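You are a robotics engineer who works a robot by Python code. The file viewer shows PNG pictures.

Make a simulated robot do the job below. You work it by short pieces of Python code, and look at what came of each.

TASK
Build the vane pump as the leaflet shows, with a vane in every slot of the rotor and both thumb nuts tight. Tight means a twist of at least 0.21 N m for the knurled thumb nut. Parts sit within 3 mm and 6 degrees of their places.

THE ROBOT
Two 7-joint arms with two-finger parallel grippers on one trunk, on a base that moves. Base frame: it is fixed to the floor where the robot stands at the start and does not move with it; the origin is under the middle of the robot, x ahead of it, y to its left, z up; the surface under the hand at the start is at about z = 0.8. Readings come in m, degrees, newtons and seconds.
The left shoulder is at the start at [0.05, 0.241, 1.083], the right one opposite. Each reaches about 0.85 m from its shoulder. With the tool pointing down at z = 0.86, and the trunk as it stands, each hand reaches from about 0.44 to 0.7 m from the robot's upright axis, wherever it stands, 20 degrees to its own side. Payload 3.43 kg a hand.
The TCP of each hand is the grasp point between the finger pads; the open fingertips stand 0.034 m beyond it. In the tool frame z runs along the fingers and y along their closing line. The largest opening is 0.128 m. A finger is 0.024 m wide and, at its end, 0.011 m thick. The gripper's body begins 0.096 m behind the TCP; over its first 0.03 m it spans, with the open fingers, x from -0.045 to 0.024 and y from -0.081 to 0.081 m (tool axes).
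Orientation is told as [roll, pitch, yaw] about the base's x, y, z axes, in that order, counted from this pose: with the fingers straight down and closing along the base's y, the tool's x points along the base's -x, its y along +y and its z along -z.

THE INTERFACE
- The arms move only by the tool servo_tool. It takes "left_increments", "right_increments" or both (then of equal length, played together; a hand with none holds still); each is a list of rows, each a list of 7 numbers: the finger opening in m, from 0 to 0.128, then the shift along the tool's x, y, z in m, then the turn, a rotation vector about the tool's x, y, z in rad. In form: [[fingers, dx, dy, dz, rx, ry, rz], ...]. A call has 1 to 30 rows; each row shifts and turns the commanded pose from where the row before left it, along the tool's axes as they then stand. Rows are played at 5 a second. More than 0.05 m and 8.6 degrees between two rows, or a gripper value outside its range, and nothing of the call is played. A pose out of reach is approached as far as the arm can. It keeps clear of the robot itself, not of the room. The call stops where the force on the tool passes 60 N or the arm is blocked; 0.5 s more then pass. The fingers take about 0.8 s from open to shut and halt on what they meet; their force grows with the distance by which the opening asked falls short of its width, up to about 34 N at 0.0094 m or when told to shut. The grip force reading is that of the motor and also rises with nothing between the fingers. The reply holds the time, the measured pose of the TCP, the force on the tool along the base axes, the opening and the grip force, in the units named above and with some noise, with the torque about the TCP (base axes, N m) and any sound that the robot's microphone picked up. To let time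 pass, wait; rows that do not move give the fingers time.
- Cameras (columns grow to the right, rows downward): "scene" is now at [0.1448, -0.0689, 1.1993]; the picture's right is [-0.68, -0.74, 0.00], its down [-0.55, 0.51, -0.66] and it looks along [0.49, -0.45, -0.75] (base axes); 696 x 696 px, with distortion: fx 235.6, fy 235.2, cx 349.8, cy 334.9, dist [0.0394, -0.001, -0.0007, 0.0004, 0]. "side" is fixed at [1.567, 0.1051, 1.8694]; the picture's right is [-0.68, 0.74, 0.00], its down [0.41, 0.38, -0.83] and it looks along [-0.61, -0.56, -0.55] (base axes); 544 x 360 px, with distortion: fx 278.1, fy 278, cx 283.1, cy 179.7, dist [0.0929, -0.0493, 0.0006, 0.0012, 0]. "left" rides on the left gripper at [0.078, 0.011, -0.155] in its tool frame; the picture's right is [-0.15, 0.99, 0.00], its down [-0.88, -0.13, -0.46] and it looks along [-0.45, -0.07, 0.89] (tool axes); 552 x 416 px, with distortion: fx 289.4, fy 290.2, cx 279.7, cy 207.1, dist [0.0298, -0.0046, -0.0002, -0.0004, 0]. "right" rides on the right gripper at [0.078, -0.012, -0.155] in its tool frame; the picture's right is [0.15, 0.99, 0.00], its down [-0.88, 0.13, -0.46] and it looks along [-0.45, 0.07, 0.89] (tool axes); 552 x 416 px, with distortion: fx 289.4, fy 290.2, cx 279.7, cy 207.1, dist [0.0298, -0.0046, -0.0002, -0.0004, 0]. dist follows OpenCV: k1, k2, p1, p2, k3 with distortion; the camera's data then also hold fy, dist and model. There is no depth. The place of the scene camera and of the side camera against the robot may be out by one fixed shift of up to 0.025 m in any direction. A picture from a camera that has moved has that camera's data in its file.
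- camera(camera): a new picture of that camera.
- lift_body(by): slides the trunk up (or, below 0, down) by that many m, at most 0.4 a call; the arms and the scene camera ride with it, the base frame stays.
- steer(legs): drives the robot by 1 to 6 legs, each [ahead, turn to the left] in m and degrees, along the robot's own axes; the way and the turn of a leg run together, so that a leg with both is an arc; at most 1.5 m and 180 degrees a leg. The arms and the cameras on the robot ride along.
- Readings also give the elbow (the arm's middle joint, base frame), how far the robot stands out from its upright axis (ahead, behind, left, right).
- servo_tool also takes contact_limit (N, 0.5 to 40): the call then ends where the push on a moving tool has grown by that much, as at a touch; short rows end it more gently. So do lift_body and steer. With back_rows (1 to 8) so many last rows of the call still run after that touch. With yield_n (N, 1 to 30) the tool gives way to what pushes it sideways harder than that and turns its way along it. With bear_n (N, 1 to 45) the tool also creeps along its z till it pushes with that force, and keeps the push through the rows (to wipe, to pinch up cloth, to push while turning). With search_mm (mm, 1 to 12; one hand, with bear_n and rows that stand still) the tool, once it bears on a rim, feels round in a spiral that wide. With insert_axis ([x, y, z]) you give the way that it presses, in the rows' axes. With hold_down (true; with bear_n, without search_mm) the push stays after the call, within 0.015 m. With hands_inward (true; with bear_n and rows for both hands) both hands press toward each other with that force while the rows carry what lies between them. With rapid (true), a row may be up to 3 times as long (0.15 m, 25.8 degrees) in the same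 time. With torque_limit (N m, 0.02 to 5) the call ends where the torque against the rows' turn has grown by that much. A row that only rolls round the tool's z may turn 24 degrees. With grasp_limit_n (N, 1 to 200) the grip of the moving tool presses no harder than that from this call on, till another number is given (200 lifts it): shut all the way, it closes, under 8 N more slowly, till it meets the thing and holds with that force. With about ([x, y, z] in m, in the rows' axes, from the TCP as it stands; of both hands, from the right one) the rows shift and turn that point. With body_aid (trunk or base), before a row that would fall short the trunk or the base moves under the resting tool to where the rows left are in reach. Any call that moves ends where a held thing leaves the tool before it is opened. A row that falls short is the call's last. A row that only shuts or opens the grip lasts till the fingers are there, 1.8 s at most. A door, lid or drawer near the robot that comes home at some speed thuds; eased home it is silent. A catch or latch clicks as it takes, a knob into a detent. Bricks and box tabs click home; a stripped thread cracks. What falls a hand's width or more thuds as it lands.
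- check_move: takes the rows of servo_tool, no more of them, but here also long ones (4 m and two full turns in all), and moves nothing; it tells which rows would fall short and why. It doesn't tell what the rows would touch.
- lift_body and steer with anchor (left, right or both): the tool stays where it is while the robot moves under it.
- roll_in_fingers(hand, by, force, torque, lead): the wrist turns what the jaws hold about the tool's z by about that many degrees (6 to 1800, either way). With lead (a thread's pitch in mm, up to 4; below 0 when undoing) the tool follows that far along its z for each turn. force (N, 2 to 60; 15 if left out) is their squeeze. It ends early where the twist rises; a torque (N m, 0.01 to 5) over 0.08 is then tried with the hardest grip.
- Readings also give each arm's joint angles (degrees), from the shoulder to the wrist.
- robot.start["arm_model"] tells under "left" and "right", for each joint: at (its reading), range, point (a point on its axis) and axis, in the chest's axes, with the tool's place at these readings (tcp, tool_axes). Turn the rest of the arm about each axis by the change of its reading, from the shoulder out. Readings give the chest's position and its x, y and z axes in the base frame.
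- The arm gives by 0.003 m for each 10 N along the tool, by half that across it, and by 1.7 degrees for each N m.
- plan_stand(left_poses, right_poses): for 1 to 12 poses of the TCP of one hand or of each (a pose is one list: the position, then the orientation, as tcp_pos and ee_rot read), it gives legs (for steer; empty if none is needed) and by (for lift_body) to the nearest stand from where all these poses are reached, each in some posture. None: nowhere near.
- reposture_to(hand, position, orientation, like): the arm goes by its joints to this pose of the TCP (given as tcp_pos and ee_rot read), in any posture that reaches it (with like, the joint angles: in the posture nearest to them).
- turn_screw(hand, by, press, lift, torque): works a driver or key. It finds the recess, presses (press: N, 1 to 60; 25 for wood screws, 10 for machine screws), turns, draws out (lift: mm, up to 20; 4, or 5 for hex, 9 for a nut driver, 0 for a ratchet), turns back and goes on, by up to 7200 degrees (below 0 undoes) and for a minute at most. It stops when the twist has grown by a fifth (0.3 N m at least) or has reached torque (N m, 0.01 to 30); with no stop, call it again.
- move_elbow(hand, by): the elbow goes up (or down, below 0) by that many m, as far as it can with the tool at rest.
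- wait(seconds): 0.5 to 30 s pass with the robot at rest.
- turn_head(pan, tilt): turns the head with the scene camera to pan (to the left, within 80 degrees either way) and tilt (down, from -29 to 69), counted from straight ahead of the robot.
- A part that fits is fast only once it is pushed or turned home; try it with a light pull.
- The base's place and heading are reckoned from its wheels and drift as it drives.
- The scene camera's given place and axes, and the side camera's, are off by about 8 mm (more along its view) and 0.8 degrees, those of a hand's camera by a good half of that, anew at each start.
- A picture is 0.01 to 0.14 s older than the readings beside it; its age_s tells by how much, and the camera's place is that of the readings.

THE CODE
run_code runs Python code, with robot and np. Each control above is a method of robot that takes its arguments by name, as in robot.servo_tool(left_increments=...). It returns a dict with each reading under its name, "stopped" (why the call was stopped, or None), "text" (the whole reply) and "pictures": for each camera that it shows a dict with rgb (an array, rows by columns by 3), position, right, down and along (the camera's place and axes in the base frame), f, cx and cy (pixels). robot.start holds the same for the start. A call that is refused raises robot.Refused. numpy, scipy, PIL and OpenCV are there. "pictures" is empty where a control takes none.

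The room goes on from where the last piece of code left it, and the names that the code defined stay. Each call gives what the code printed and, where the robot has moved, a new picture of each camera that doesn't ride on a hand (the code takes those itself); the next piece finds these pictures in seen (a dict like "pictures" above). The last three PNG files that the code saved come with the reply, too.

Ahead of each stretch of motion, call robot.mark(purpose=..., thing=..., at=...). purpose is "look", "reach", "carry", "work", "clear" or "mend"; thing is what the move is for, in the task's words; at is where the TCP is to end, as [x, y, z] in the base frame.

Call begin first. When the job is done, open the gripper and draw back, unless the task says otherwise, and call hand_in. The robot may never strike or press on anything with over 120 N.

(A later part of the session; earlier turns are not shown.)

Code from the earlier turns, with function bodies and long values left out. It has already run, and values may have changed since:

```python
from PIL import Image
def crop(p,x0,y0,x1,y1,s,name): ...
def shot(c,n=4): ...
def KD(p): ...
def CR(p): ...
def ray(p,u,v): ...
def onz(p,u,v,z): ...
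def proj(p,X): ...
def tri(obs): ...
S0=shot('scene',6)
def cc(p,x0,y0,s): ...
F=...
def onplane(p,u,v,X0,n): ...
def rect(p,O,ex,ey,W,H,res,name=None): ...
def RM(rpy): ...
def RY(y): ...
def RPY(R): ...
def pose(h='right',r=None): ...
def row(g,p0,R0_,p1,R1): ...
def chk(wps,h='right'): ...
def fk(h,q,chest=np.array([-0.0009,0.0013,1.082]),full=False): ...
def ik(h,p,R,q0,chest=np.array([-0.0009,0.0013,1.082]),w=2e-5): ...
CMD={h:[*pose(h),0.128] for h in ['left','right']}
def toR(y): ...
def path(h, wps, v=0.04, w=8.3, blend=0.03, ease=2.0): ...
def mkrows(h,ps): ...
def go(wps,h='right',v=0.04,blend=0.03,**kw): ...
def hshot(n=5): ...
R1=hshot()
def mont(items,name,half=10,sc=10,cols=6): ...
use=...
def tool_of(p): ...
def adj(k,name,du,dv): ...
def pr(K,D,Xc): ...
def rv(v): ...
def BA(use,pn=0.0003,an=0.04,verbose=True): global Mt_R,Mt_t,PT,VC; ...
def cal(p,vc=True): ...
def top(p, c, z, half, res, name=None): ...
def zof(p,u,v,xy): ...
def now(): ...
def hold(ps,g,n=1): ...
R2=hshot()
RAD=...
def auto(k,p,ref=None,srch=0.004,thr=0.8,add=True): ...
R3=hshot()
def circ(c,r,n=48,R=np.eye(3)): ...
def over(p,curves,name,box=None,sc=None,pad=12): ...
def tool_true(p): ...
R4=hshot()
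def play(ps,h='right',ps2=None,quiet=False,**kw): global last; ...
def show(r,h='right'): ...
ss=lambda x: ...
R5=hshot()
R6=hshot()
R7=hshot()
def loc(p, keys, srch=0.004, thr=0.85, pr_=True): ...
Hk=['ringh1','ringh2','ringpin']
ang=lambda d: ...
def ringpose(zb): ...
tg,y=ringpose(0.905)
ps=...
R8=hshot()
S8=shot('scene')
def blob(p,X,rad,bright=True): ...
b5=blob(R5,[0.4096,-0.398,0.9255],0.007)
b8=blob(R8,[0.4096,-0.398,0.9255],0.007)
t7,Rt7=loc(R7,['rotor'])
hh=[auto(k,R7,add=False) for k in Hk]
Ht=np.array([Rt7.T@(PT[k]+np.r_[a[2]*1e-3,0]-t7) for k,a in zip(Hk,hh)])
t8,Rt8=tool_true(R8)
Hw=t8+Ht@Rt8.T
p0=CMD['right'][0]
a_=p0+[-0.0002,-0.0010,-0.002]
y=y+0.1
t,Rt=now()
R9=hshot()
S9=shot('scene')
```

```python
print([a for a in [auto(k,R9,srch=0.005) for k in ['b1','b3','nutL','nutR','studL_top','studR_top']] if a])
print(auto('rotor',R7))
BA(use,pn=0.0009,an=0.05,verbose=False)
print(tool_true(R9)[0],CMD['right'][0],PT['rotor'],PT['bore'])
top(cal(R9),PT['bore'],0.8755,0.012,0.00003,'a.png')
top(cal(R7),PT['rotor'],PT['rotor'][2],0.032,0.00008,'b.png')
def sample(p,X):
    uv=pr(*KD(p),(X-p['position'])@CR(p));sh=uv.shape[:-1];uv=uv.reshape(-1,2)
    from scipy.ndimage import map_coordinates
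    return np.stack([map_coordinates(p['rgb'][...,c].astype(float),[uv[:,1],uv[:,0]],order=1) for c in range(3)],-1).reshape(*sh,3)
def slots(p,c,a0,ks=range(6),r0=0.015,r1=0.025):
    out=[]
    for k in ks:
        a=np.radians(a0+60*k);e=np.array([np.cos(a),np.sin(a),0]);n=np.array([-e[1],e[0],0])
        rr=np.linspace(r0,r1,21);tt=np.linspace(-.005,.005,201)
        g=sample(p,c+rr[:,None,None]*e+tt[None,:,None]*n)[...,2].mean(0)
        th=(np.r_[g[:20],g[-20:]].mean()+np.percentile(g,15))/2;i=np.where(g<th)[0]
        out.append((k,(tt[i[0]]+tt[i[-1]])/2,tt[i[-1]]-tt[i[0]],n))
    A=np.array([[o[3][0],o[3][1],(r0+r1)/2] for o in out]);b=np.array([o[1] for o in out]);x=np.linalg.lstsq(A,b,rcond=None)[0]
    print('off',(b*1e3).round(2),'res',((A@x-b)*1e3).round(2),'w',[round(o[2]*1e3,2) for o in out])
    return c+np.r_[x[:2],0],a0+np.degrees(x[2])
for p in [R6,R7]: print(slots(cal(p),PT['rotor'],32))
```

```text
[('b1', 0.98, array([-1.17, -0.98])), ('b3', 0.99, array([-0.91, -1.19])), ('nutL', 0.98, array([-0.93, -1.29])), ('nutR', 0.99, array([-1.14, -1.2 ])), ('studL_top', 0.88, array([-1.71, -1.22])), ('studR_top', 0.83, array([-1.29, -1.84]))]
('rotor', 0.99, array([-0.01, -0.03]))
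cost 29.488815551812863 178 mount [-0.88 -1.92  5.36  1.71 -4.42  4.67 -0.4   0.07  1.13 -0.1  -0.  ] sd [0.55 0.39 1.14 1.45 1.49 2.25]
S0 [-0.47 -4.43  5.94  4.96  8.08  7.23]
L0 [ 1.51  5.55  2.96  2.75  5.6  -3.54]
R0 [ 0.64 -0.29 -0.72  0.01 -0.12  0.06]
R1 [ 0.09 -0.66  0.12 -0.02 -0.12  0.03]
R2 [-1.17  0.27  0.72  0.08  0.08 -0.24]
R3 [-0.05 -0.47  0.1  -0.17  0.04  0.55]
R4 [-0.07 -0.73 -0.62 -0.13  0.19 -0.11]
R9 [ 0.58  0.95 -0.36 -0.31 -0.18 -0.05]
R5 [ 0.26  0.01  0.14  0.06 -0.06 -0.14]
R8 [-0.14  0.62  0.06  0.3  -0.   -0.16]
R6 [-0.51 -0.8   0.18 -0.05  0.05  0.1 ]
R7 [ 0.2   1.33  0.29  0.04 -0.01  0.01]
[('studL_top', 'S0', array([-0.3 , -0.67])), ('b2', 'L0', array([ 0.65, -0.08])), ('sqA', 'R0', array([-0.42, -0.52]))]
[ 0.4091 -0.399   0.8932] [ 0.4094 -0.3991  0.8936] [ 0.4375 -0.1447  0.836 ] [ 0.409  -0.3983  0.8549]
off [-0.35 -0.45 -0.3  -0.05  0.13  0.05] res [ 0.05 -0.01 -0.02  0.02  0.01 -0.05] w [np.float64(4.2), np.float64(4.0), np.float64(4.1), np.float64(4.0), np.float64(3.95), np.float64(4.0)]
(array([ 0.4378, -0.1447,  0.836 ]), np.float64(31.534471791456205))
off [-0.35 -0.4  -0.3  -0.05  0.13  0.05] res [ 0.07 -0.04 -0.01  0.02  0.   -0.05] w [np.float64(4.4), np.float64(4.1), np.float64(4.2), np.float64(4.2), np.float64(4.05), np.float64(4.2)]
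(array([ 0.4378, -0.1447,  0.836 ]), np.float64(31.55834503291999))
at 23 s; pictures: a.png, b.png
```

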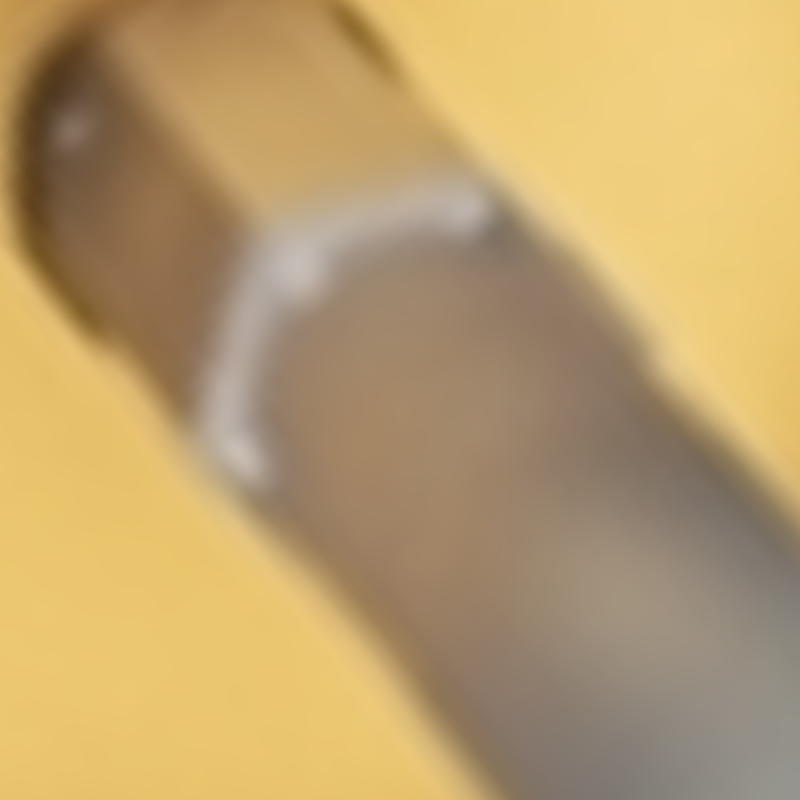

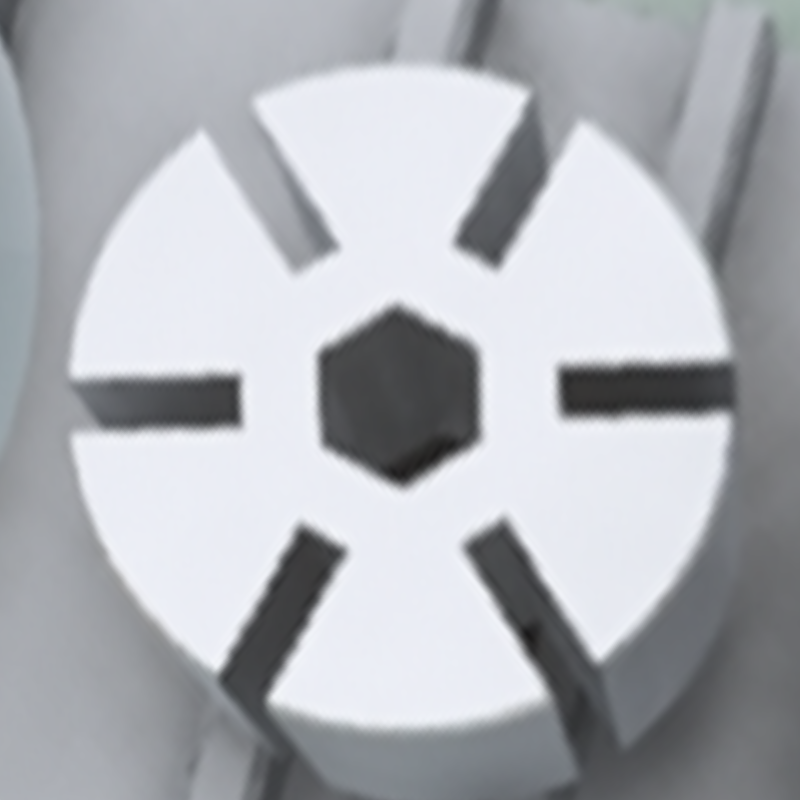

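```python
ro,ra=slots(cal(R7),PT['rotor'],32);yr=ra-150
p0=CMD['right'][0]
robot.mark(purpose='clear',thing='cam ring',at=[float(p0[0]),float(p0[1]),0.98])
r=play(hold([],0.120,1))
R10=hshot();R10['name']='R10'
robot.mark(purpose='reach',thing='rotor',at=[float(ro[0]),float(ro[1]),0.861])
ps=path('right',[((p0[0],p0[1],0.985),y,0.12,0.03),((ro[0]-0.005,ro[1]-0.04,0.965),yr-4,0.08),((ro[0],ro[1],0.895),yr,0.072,0.03)],blend=0.025)
print(len(ps),robot.check_move(right_increments=mkrows('right',ps+[(np.r_[ro[:2],0.861],RY(yr),0.07)]))['text'])
```

```text
off [-0.35 -0.4  -0.3  -0.05  0.13  0.05] res [ 0.07 -0.04 -0.01  0.02  0.   -0.05] w [np.float64(4.4), np.float64(4.1), np.float64(4.2), np.float64(4.2), np.float64(4.05), np.float64(4.2)]
t 24.7 stop None | pos [0.4092, -0.3997, 0.8923] rot [0.0, 0.0, -149.9] F [-0.2, -0.4, 0.2] T [0.0, -0.03, -0.02] gap 0.1208 grip 0.0 q [-26.1, 122.9, 15.0, 107.0, -64.6, 68.7, -5.9] cz 1.0828
{'left_mean force': [-0.19, 0.0, 0.08], 'right_mean force': [-0.2, 0.18, -1.19]}
13 every row is in reach
at 25 s; pictures: scene, side
```

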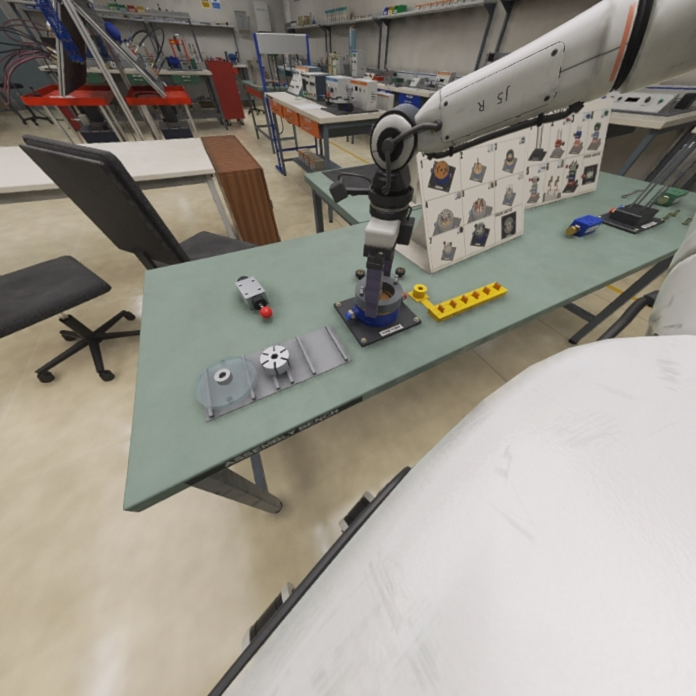

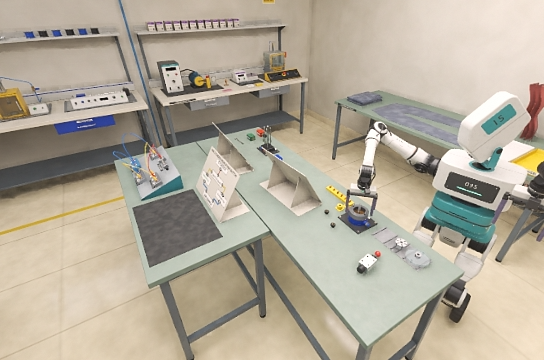

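```python
r=play(ps);now()
R11=hshot();R11['name']='R11'
print([a for a in [auto(k,R11,srch=0.005) for k in ['rotor','cover','b1','b3']] if a])
BA(use,pn=0.0009,an=0.05,verbose=False)
t11,Rt11=tool_true(R11);ro,ra=slots(cal(R11),PT['rotor'],31.5);print(t11,RPY(Rt11),ro,ra,PT['cover'])
crop(R11,0,0,552,416,2.5,'a.png')
```

```text
t 27.8 stop None | pos [0.437, -0.1454, 0.8934] rot [0.1, -0.2, -118.6] F [-0.1, -0.6, -0.1] T [0.01, -0.01, 0.07] gap 0.0726 grip 0.1 q [-60.8, 146.8, 62.2, 105.5, -68.9, 74.3, 2.0] cz 1.0818
  tool [ 0.4374 -0.1458  0.8945] [   0.16   -0.09 -118.68] minus cmd mm [-0.41 -1.15 -0.54] deg [-0.16 -0.1  -0.23]
[('rotor', 0.93, array([ 0.09, -0.81])), ('cover', 0.94, array([-0.05, -1.15]))]
cost 29.92262925174716 182 mount [-0.92 -1.89  5.37  1.78 -4.45  4.87 -0.44 -0.    1.12 -0.11  0.  ] sd [0.54 0.37 1.14 1.42 1.48 2.  ]
S0 [ 0.06 -4.75  5.42  4.72  7.87  6.64]
L0 [ 1.75  5.13  2.31  2.37  5.58 -3.78]
R0 [ 0.7  -0.31 -0.9  -0.02 -0.11  0.04]
R1 [ 0.1  -0.59  0.09 -0.01 -0.12  0.04]
R2 [-1.17  0.34  0.73  0.09  0.08 -0.23]
R3 [-0.04 -0.52  0.05 -0.18  0.04  0.56]
R4 [-0.06 -0.78 -0.64 -0.13  0.18 -0.11]
R9 [ 0.56  0.88 -0.35 -0.34 -0.18 -0.08]
R5 [ 0.26 -0.05  0.13  0.06 -0.07 -0.14]
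R8 [-0.17  0.55  0.04  0.29  0.   -0.17]
R6 [-0.48 -1.07  0.19 -0.06  0.05  0.11]
R7 [ 0.26  1.08  0.29  0.04 -0.01 -0.  ]
R11 [-0.1   0.5   0.23  0.03  0.    0.03]
[('studR_top', 'L0', array([-0.51,  0.34])), ('studL_top', 'S0', array([-0.3 , -0.67])), ('b2', 'L0', array([ 0.64, -0.13])), ('sqA', 'R0', array([-0.42, -0.52]))]
off [-0.12 -0.32 -0.2   0.28  0.18  0.2 ] res [-0.03  0.02  0.05 -0.12  0.12 -0.05] w [np.float64(3.95), np.float64(4.05), np.float64(3.9), np.float64(3.95), np.float64(4.05), np.float64(3.9)]
[ 0.4373 -0.1453  0.8947] [   0.1637   -0.0909 -118.6739] [ 0.4378 -0.145   0.8363] 31.5 [ 0.4621 -0.0558  0.8381]
at 28 s; pictures: scene, side, a.png
```

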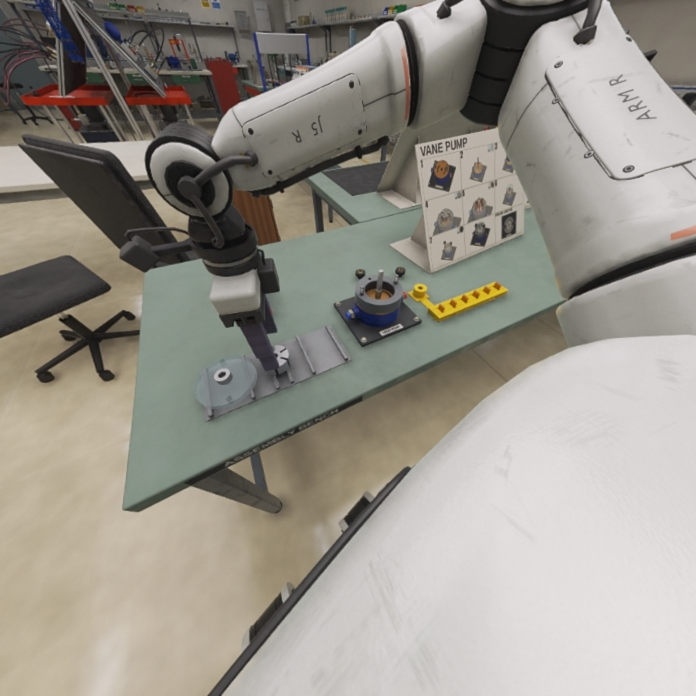

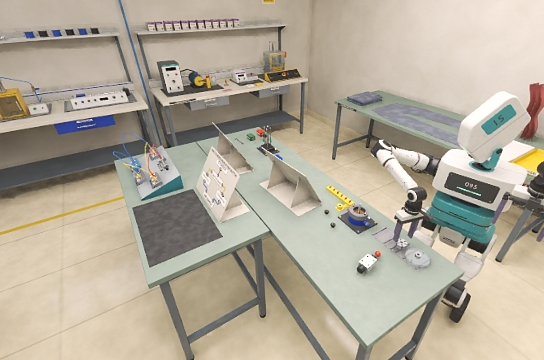

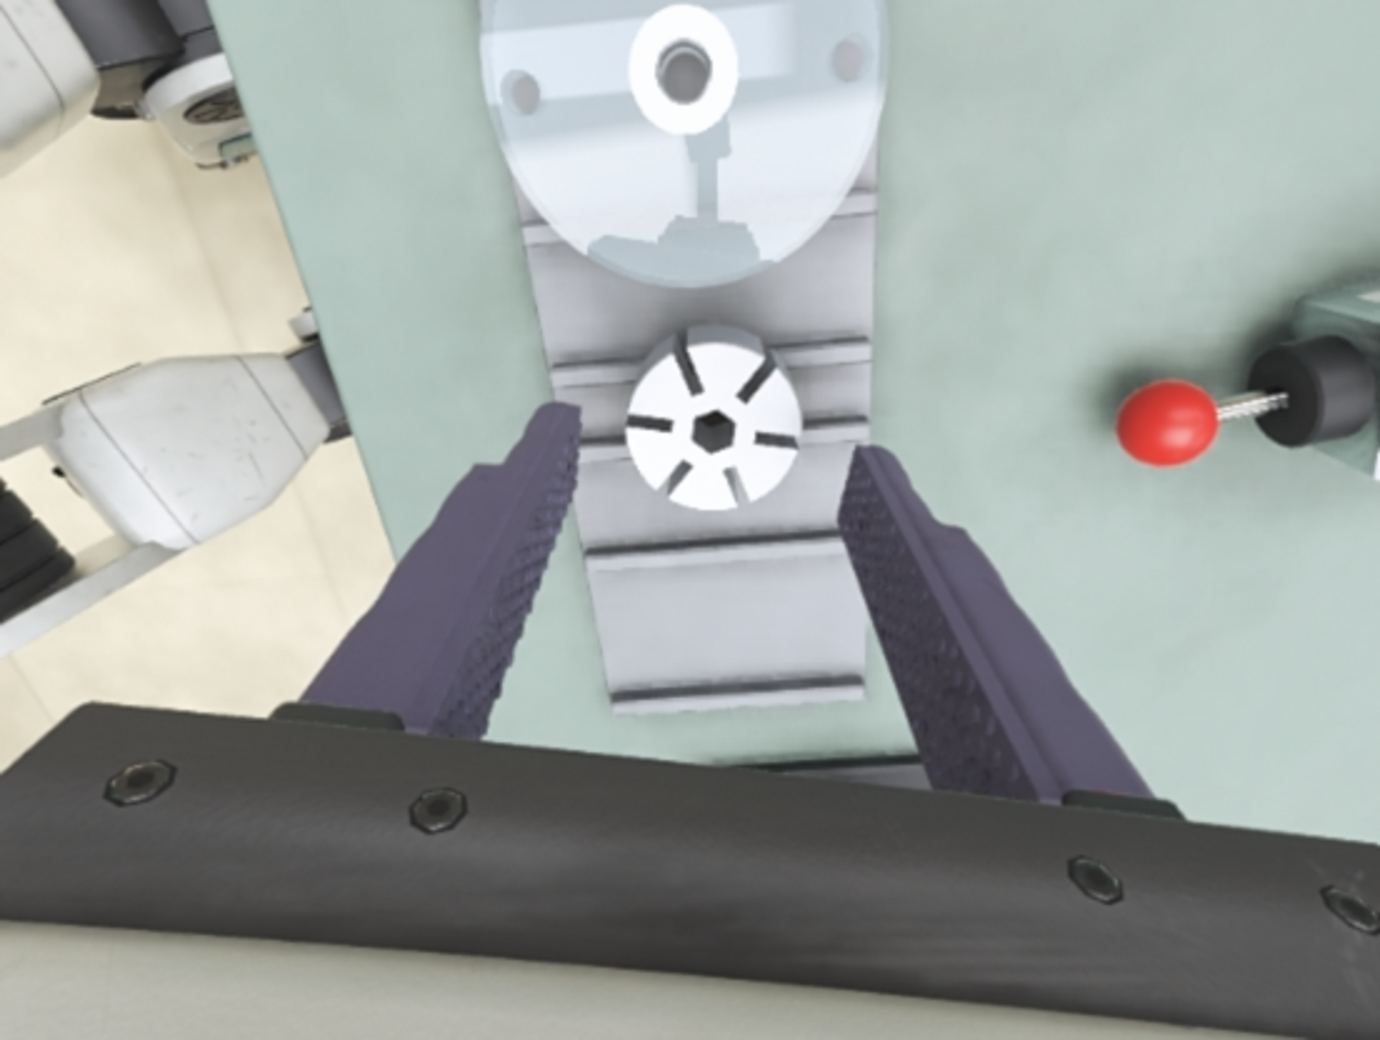

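```python
p0=CMD['right'][0];d=ro-t11
ps=path('right',[((p0[0]+d[0],p0[1]+d[1],0.8605),yr,0.066)],v=0.02)
r=play(hold(ps,0.04,1));now()
R12=hshot();R12['name']='R12'
t12,Rt12=loc(R12,['cover']);c_,a_=slots(cal(R12),PT['rotor'],31.5)
rot_t=Rt12.T@(c_-t12);rot_a=a_-RPY(Rt12)[2];print(t12,rot_t,rot_a)
assert 0.048<r['right_finger_gap']<0.055
C=(PT['studL_top']+PT['studR_top'])/2;A0=ang(PT['studL_top']-PT['studR_top']);print(C,A0,PT['shaft2'])
y=A0-60+0.7-rot_a;tg=np.r_[PT['shaft2'][:2],PT['shaft2'][2]+0.024+0.004]-RY(y)@rot_t;print(y,tg)
p0=CMD['right'][0]
robot.mark(purpose='carry',thing='rotor',at=[float(tg[0]),float(tg[1]),0.912])
ps=path('right',[((p0[0],p0[1],0.89),yr,0.04,0.02),((tg[0]+0.008,tg[1]+0.085,1.0),y+3,0.04,0.035),((tg[0],tg[1],1.0),y,0.04,0.03),(tg,y,0.04,0.015)],blend=0.02)
r=play(ps);now()
R13=hshot();R13['name']='R13'
t13,Rt13=loc(R13,['b1','b2','b3','b4','nutL','nutR','studL_top'])
w_=t13+Rt13@rot_t;c_,a_=slots(cal(R13),w_,A0-60);print(w_,c_,a_,(c_+Rt13[:,2]*.024-PT['shaft2'])*1e3)
crop(R13,0,0,552,416,2.5,'a.png')
```

```text
t 29.7 stop None | pos [0.4376, -0.1455, 0.8583] rot [0.0, -0.2, -118.5] F [-0.1, -0.2, -0.2] T [0.03, -0.01, 0.02] gap 0.0532 grip 34.3 q [-65.7, 146.9, 61.8, 105.9, -73.6, 71.7, 3.7] cz 1.0825
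  tool [ 0.4374 -0.1452  0.8591] [   0.21   -0.27 -118.56] minus cmd mm [-0.87 -0.76 -1.39] deg [-0.34 -0.06 -0.12]
loc R12 [0. 0. 0. 0. 0. 0.] []
off [ 0.2   0.08 -0.1   0.   -0.23  0.2 ] res [-0.01  0.03  0.04 -0.14  0.17 -0.09] w [np.float64(4.0), np.float64(4.05), np.float64(3.9), np.float64(4.0), np.float64(3.95), np.float64(4.0)]
[ 0.4374 -0.1452  0.8591] [ 0.0003 -0.0002  0.0228] 150.13605721563232
[ 0.4088 -0.3983  0.9001] 74.66385370869166 [ 0.4095 -0.3988  0.9246]
-134.77220350694066 [ 0.4094 -0.3991  0.9754]
t 33.0 stop None | pos [0.408, -0.4009, 0.9742] rot [-0.1, 0.0, -134.7] F [-0.2, 0.4, -3.0] T [0.03, 0.0, 0.01] gap 0.0532 grip 34.4 q [-39.7, 110.4, 52.1, 102.9, -72.3, 96.5, -16.5] cz 1.0846
  tool [ 0.4069 -0.4007  0.975 ] [   0.08   -0.   -134.86] minus cmd mm [-2.48 -1.58 -0.33] deg [-0.06 -0.05 -0.08]
loc R13 [ 1.3   1.34 -0.64  0.18 -0.08  0.3 ] [('b1', 0.12), ('b3', 0.09), ('b4', 0.04), ('nutL', 0.1), ('nutR', 0.19), ('studL_top', 0.02)]
off [0.18 0.32 0.23 0.3  0.1  0.23] res [ 0.05 -0.05  0.06 -0.07  0.07 -0.06] w [np.float64(4.05), np.float64(3.95), np.float64(3.95), np.float64(4.1), np.float64(4.1), np.float64(4.05)]
[ 0.4083 -0.399   0.9516] [ 0.4083 -0.3991  0.9516] 15.308431228213838 [-1.1988 -0.3047  3.024 ]
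at 33 s; pictures: scene, side, a.png
```

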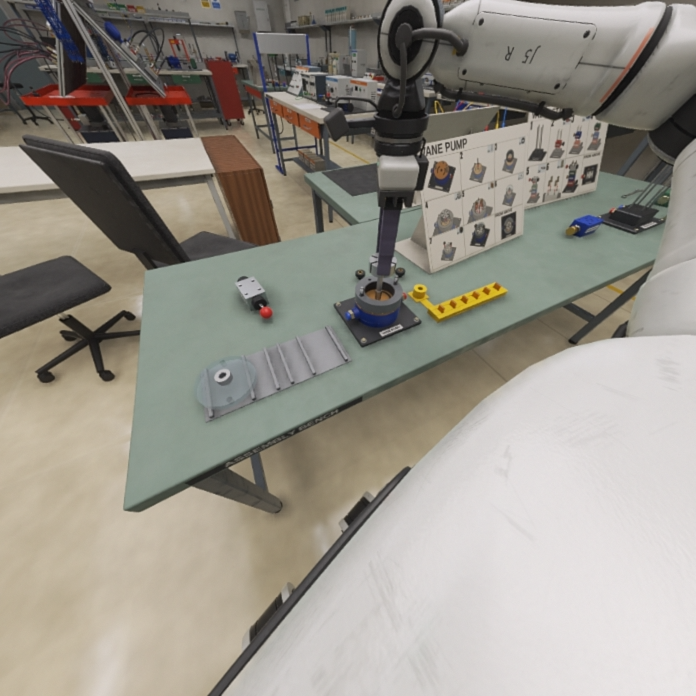

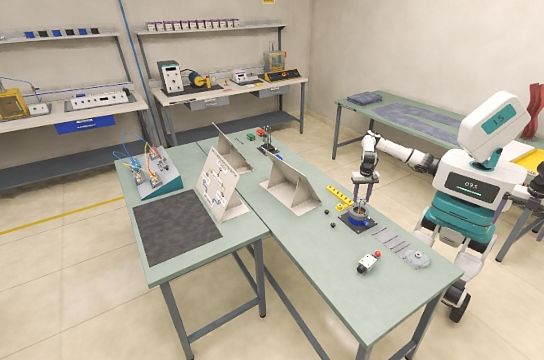

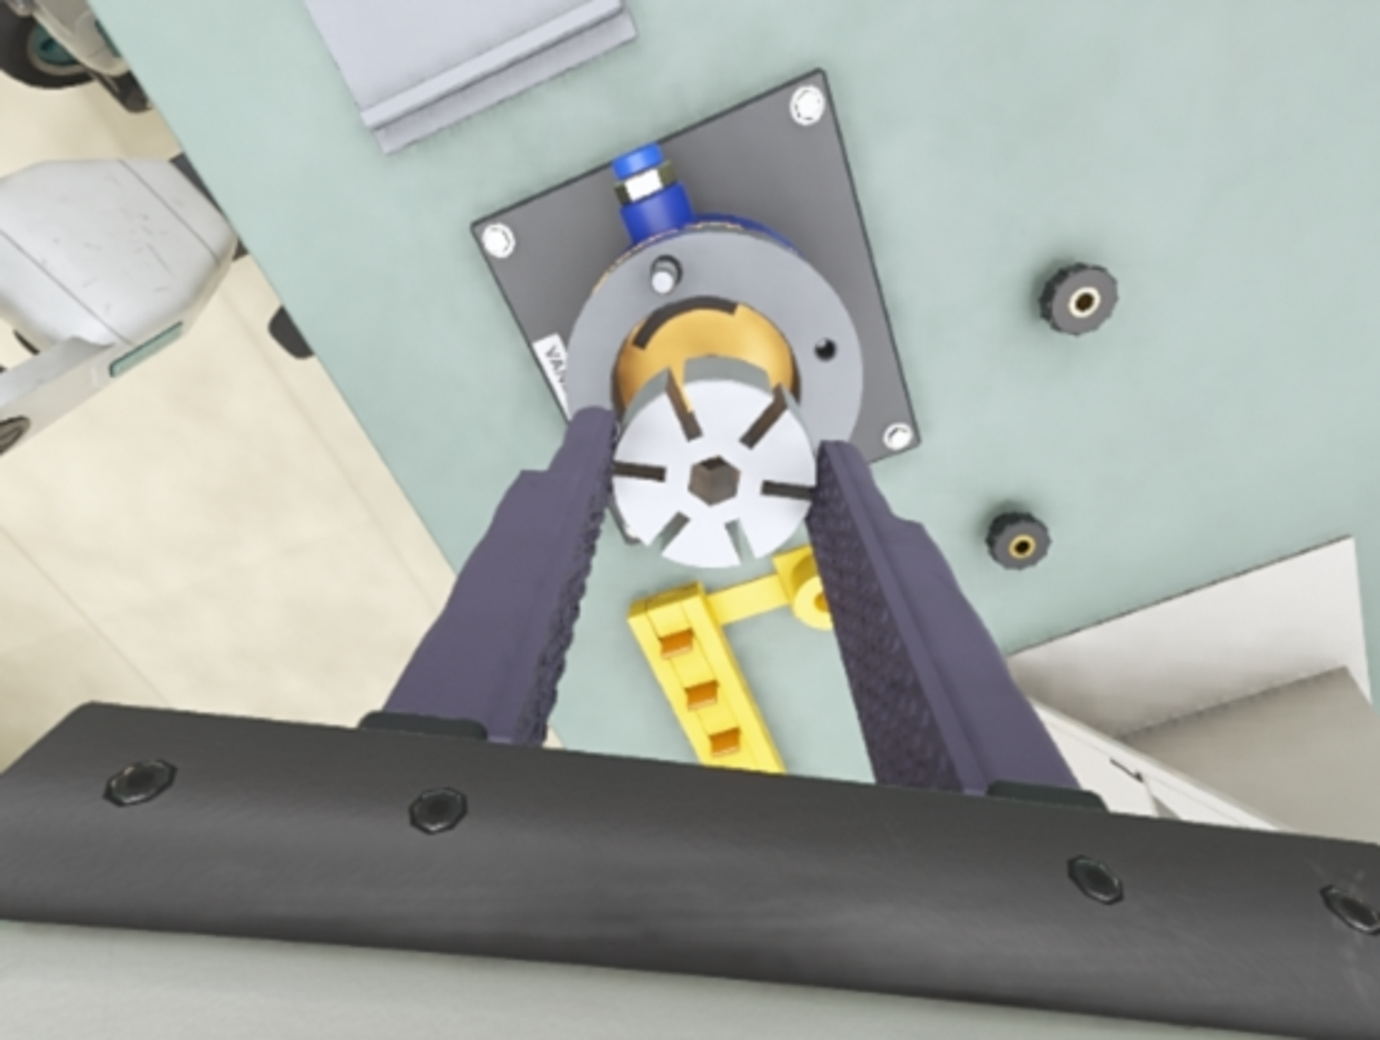

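```python
p0=CMD['right'][0];a_=p0+[0.0010,0.0004,-0.001];b_=np.r_[a_[:2]+[-0.0003,0.0003],0.912]
r=go([(a_,y,0.04,0.003),(b_,y,0.04,0.0045)],blend=0.0005,contact_limit=6);t,Rt=now();print((t+Rt@rot_t))
R14=hshot();R14['name']='R14';S_=shot('scene')
t14,Rt14=loc(R14,['b1','b2','b3','b4','nutL','nutR','studL_top','studR_top']);print(t14,t14+Rt14@rot_t)
crop(S_,330,230,440,340,8,'b.png');crop(R14,190,80,390,280,5,'c.png')
```

```text
t 36.7 stop None | pos [0.4103, -0.3995, 0.9122] rot [0.0, 0.0, -134.7] F [-0.8, 0.9, -0.3] T [-0.07, 0.06, 0.02] gap 0.0532 grip 33.9 q [-46.0, 108.2, 49.5, 106.2, -77.4, 88.4, -15.7] cz 1.0844
  tool [ 0.4102 -0.3986  0.9118] [   0.2     0.07 -134.85] minus cmd mm [ 0.1  -0.17 -0.15] deg [-0.09 -0.19 -0.08]
[ 0.4104 -0.3983  0.889 ]
loc R14 [-0.28 -0.6  -0.09  0.02  0.15  0.22] [('b1', 0.3), ('b3', 0.2), ('b4', 0.11), ('nutL', 0.11), ('nutR', 0.09), ('studL_top', 0.05), ('studR_top', 0.06)]
[ 0.4099 -0.3992  0.9118] [ 0.4101 -0.3989  0.889 ]
at 37 s; pictures: scene, side, b.png, c.png
```

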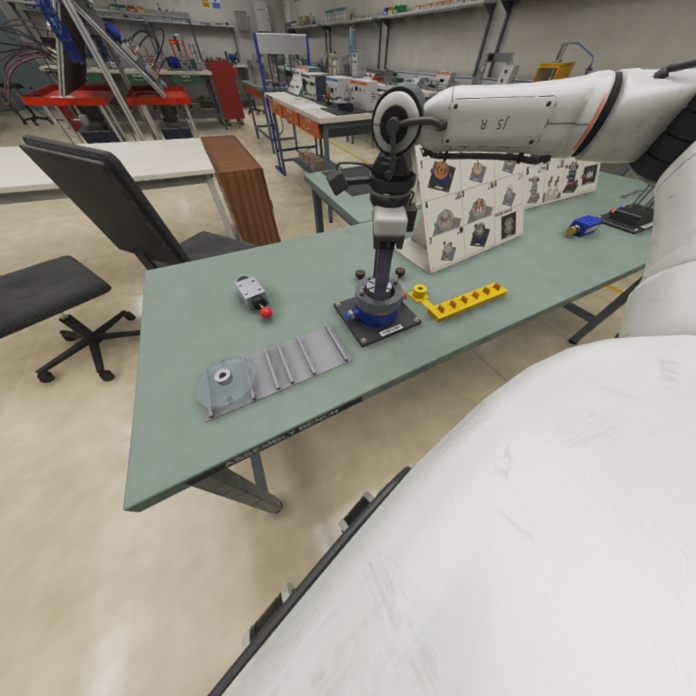

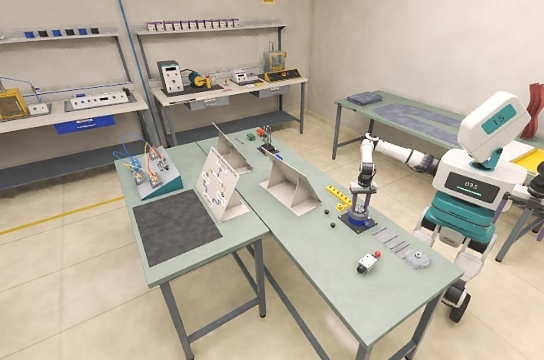

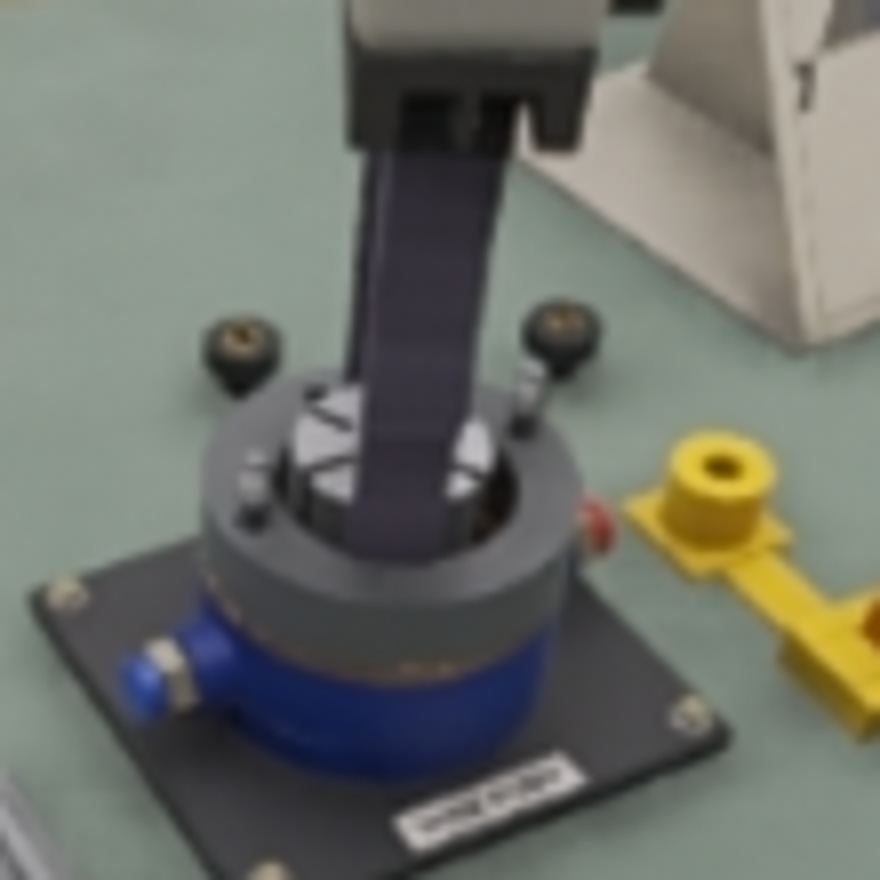

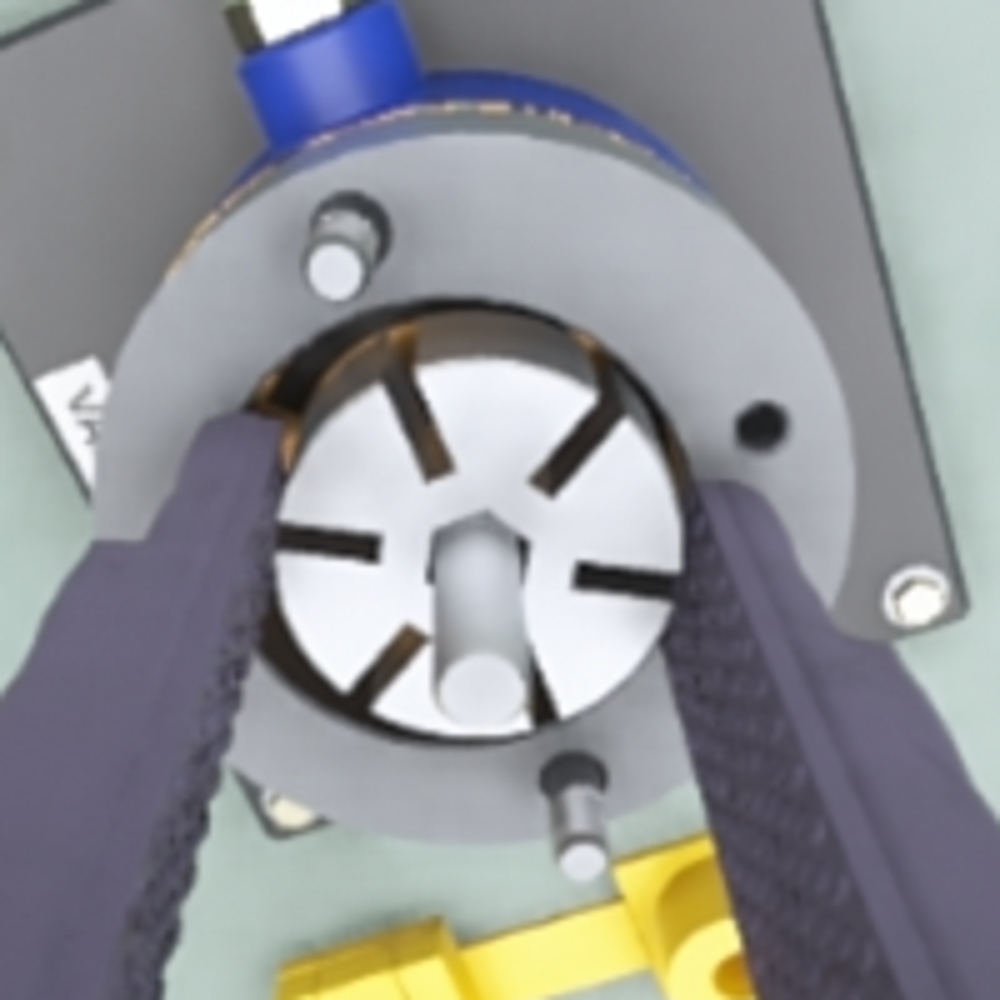

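```python
p0=CMD['right'][0]
robot.mark(purpose='clear',thing='rotor',at=[float(p0[0]),float(p0[1]),0.975])
r=play(hold([],0.061,1))
R15=hshot();R15['name']='R15';S_=shot('scene')
print([a for a in [auto(k,R15) for k in ['b1','b3','b4','nutL','nutR','studL_top','studR_top']] if a])
BA(use,pn=0.0009,an=0.05,verbose=False)
top(cal(R15),C,0.8775,0.056,0.00012,'a.png')
crop(S_,330,230,440,340,8,'b.png')
ex=np.array([np.cos(np.radians(A0-90)),np.sin(np.radians(A0-90)),0]);ey=np.array([-ex[1],ex[0],0])
O=np.array([0.307,-0.510,0.826])
ims=[rect(cal(p),O+ex*0.025+ey*0.025,-ey,-ex,0.23,0.05,0.00016) for p in [R1,R2,R3,R4]]
Image.fromarray(np.vstack(ims)).save('c.png')
```

```text
t 37.7 stop None | pos [0.4107, -0.3996, 0.9122] rot [0.0, 0.0, -134.7] F [0.3, -0.4, 3.1] T [0.04, 0.05, 0.0] gap 0.0614 grip 0.0 q [-46.0, 108.3, 49.5, 106.1, -77.4, 88.4, -15.8] cz 1.0843
{'left_mean force': [-0.02, 0.21, -0.15], 'right_mean force': [-0.14, -0.59, 1.62]}
[('b1', 0.98, array([0.54, 0.58])), ('b3', 0.98, array([0.46, 0.49])), ('b4', 0.98, array([0.31, 0.51])), ('nutL', 0.98, array([0.36, 0.35])), ('nutR', 0.99, array([0.13, 0.49])), ('studL_top', 0.98, array([0.26, 0.57])), ('studR_top', 0.93, array([0.13, 0.53]))]
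cost 30.61685503625062 196 mount [-0.9  -1.87  5.43  1.84 -4.74  4.79 -0.45 -0.    1.11 -0.11 -0.  ] sd [0.52 0.35 1.14 1.36 1.42 2.  ]
S0 [ 0.1  -4.66  5.31  4.57  7.78  6.59]
L0 [ 1.78  5.25  2.15  2.14  5.52 -3.82]
R0 [ 0.66 -0.28 -0.92 -0.04 -0.09  0.04]
R1 [ 0.11 -0.51  0.12  0.   -0.14  0.03]
R2 [-1.15  0.39  0.76  0.09  0.05 -0.24]
R3 [-0.03 -0.46  0.06 -0.17  0.02  0.53]
R4 [-0.05 -0.73 -0.62 -0.12  0.17 -0.14]
R9 [ 0.62  0.94 -0.32 -0.36 -0.25 -0.21]
R15 [-0.2  -0.51 -0.09  0.03  0.17  0.31]
R5 [ 0.27  0.01  0.16  0.06 -0.08 -0.14]
R8 [-0.08  0.6   0.05  0.28 -0.03 -0.26]
R6 [-0.47 -1.02  0.16 -0.06  0.05  0.11]
R7 [ 0.27  1.11  0.3   0.04 -0.01 -0.  ]
R11 [-0.08  0.54  0.22  0.03  0.    0.03]
[('studR_top', 'L0', array([-0.53,  0.34])), ('studL_top', 'S0', array([-0.31, -0.67])), ('b2', 'L0', array([ 0.63, -0.12])), ('sqA', 'R0', array([-0.43, -0.52]))]
at 38 s; pictures: scene, side, a.png, b.png, c.png
```

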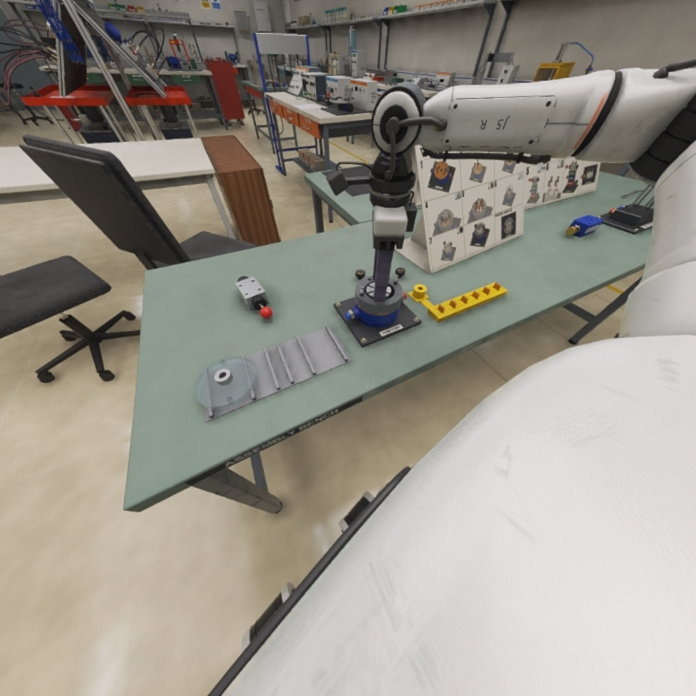

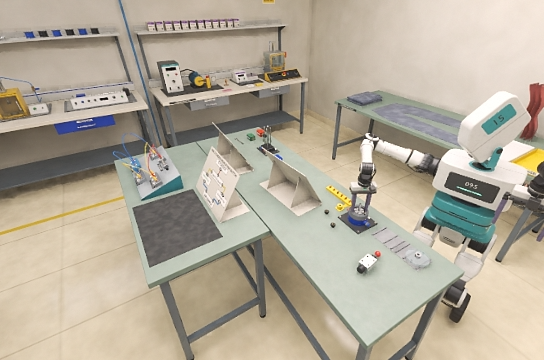

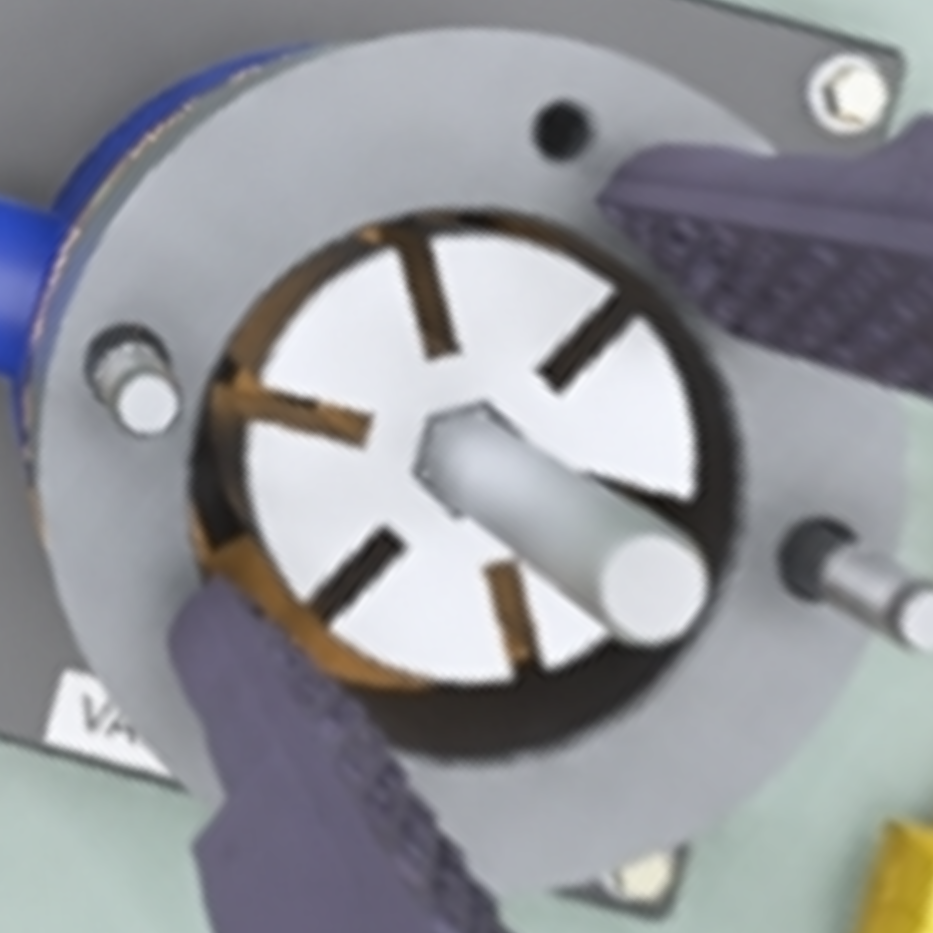

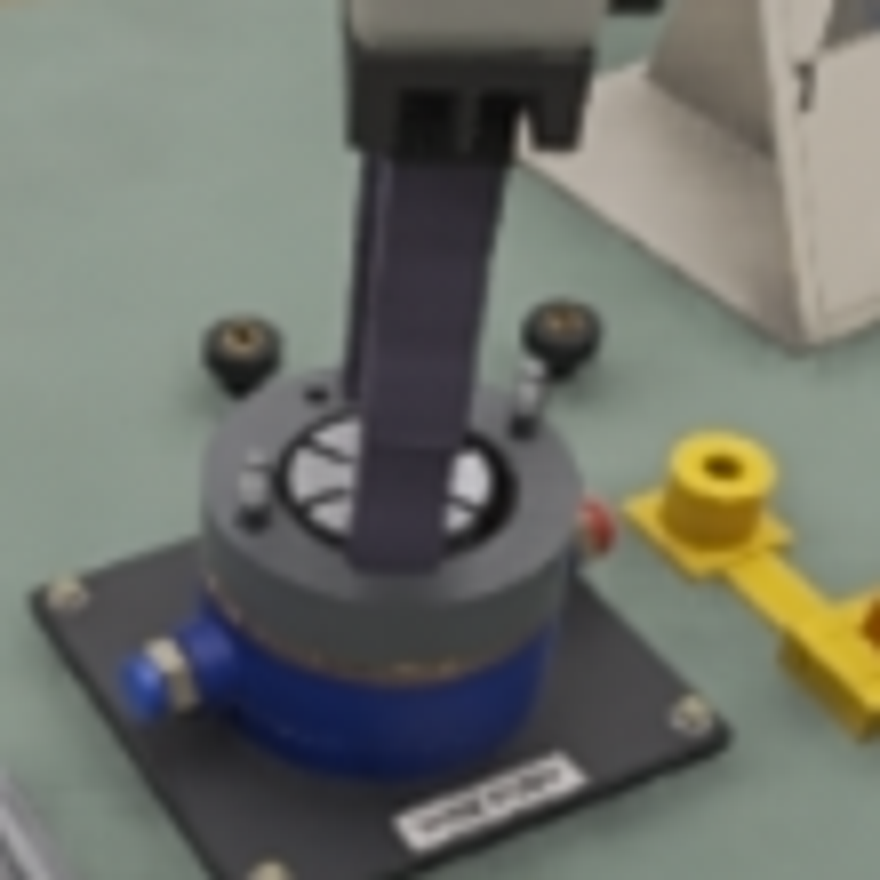

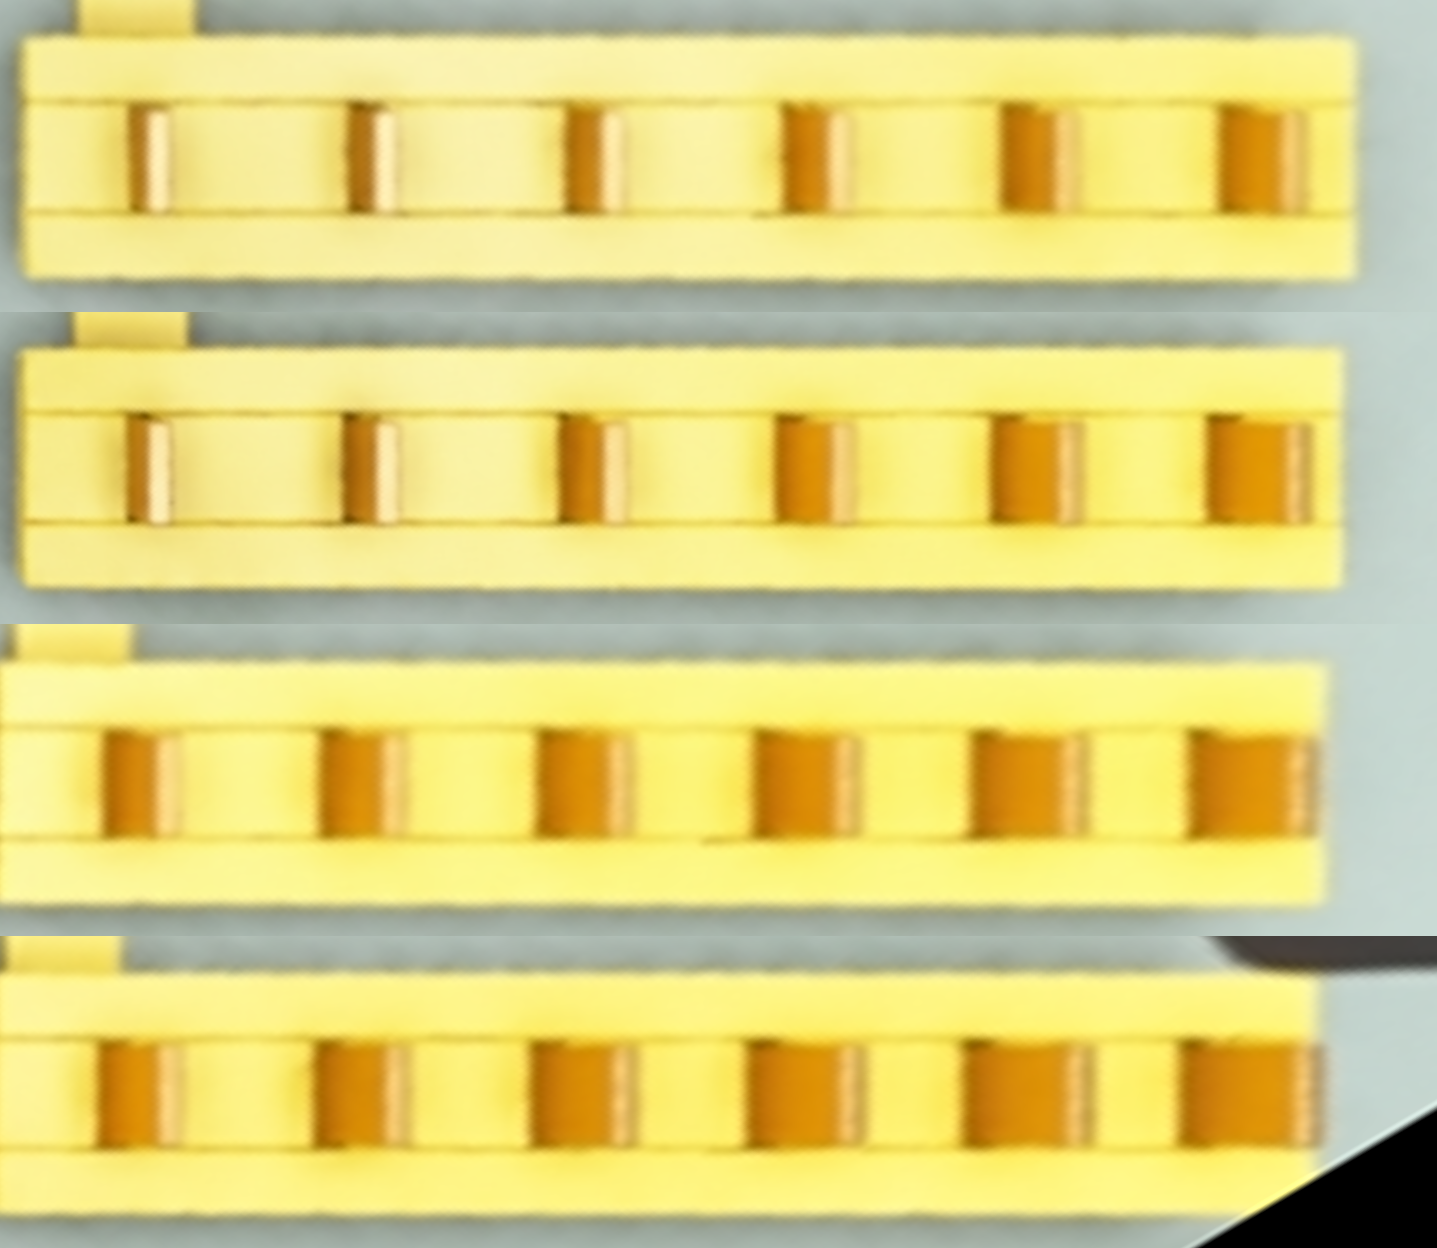

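```python
# vane tops
obs=[]
xs={'R1':[157,385,614,840,1068,1295],'R2':[159,387,616,844,1072,1299],'R3':[168,394,622,848,1076,1303],'R4':[170,397,625,852,1080,1308]}
ys={'R1':160,'R2':471-312,'R3':787-624,'R4':1096-936}
VW=dict(R1=R1,R2=R2,R3=R3,R4=R4);VT=[]
for i in range(6):
    ob=[]
    for n_,p in VW.items():
        X=O+ex*(0.025-(ys[n_]+.5)*0.00016)+ey*(0.025-(xs[n_][i]+.5)*0.00016);ob.append((cal(p),*proj(cal(p),X)[0]))
    X,e_=tri(ob);VT.append(X);print(X,e_)
VT=np.array(VT)
ims=[]
for p in [R1,R2,R4,R9,R14,S0]:
    q=cal(p);u,v=proj(q,VT[0]-[0,0,.005])[0];ims.append((p['name'],(p,u,v)))
for p in [R1,R2,R4,R8,R13,S0]:
    q=cal(p);u,v=proj(q,VT[1]-[0,0,.005])[0];ims.append((p['name'],(p,u,v)))
mont(ims,'a.png',half=18,sc=9,cols=4)
av=[np.mean([rect(cal(p),VT[i]+ex*0.013+ey*0.010,-ey,-ex,0.016,0.026,0.00004).astype(float) for i in range(4)],0) for p in [R1,R2,R4]]
Image.fromarray(np.hstack(av).astype(np.uint8)).save('b.png')
```

```text
[ 0.3065 -0.5096  0.8295] [0.0002, 0.0003, 0.0004, 0.0]
[ 0.2969 -0.5445  0.829 ] [0.0001, 0.0003, 0.0004, 0.0001]
[ 0.2873 -0.5795  0.8287] [0.0001, 0.0003, 0.0004, 0.0001]
[ 0.2777 -0.6142  0.8287] [0.0002, 0.0003, 0.0005, 0.0001]
[ 0.2682 -0.649   0.8287] [0.0001, 0.0003, 0.0004, 0.0001]
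[ 0.2587 -0.6836  0.8288] [0.0001, 0.0003, 0.0004, 0.0001]
at 38 s; pictures: a.png, b.png
```

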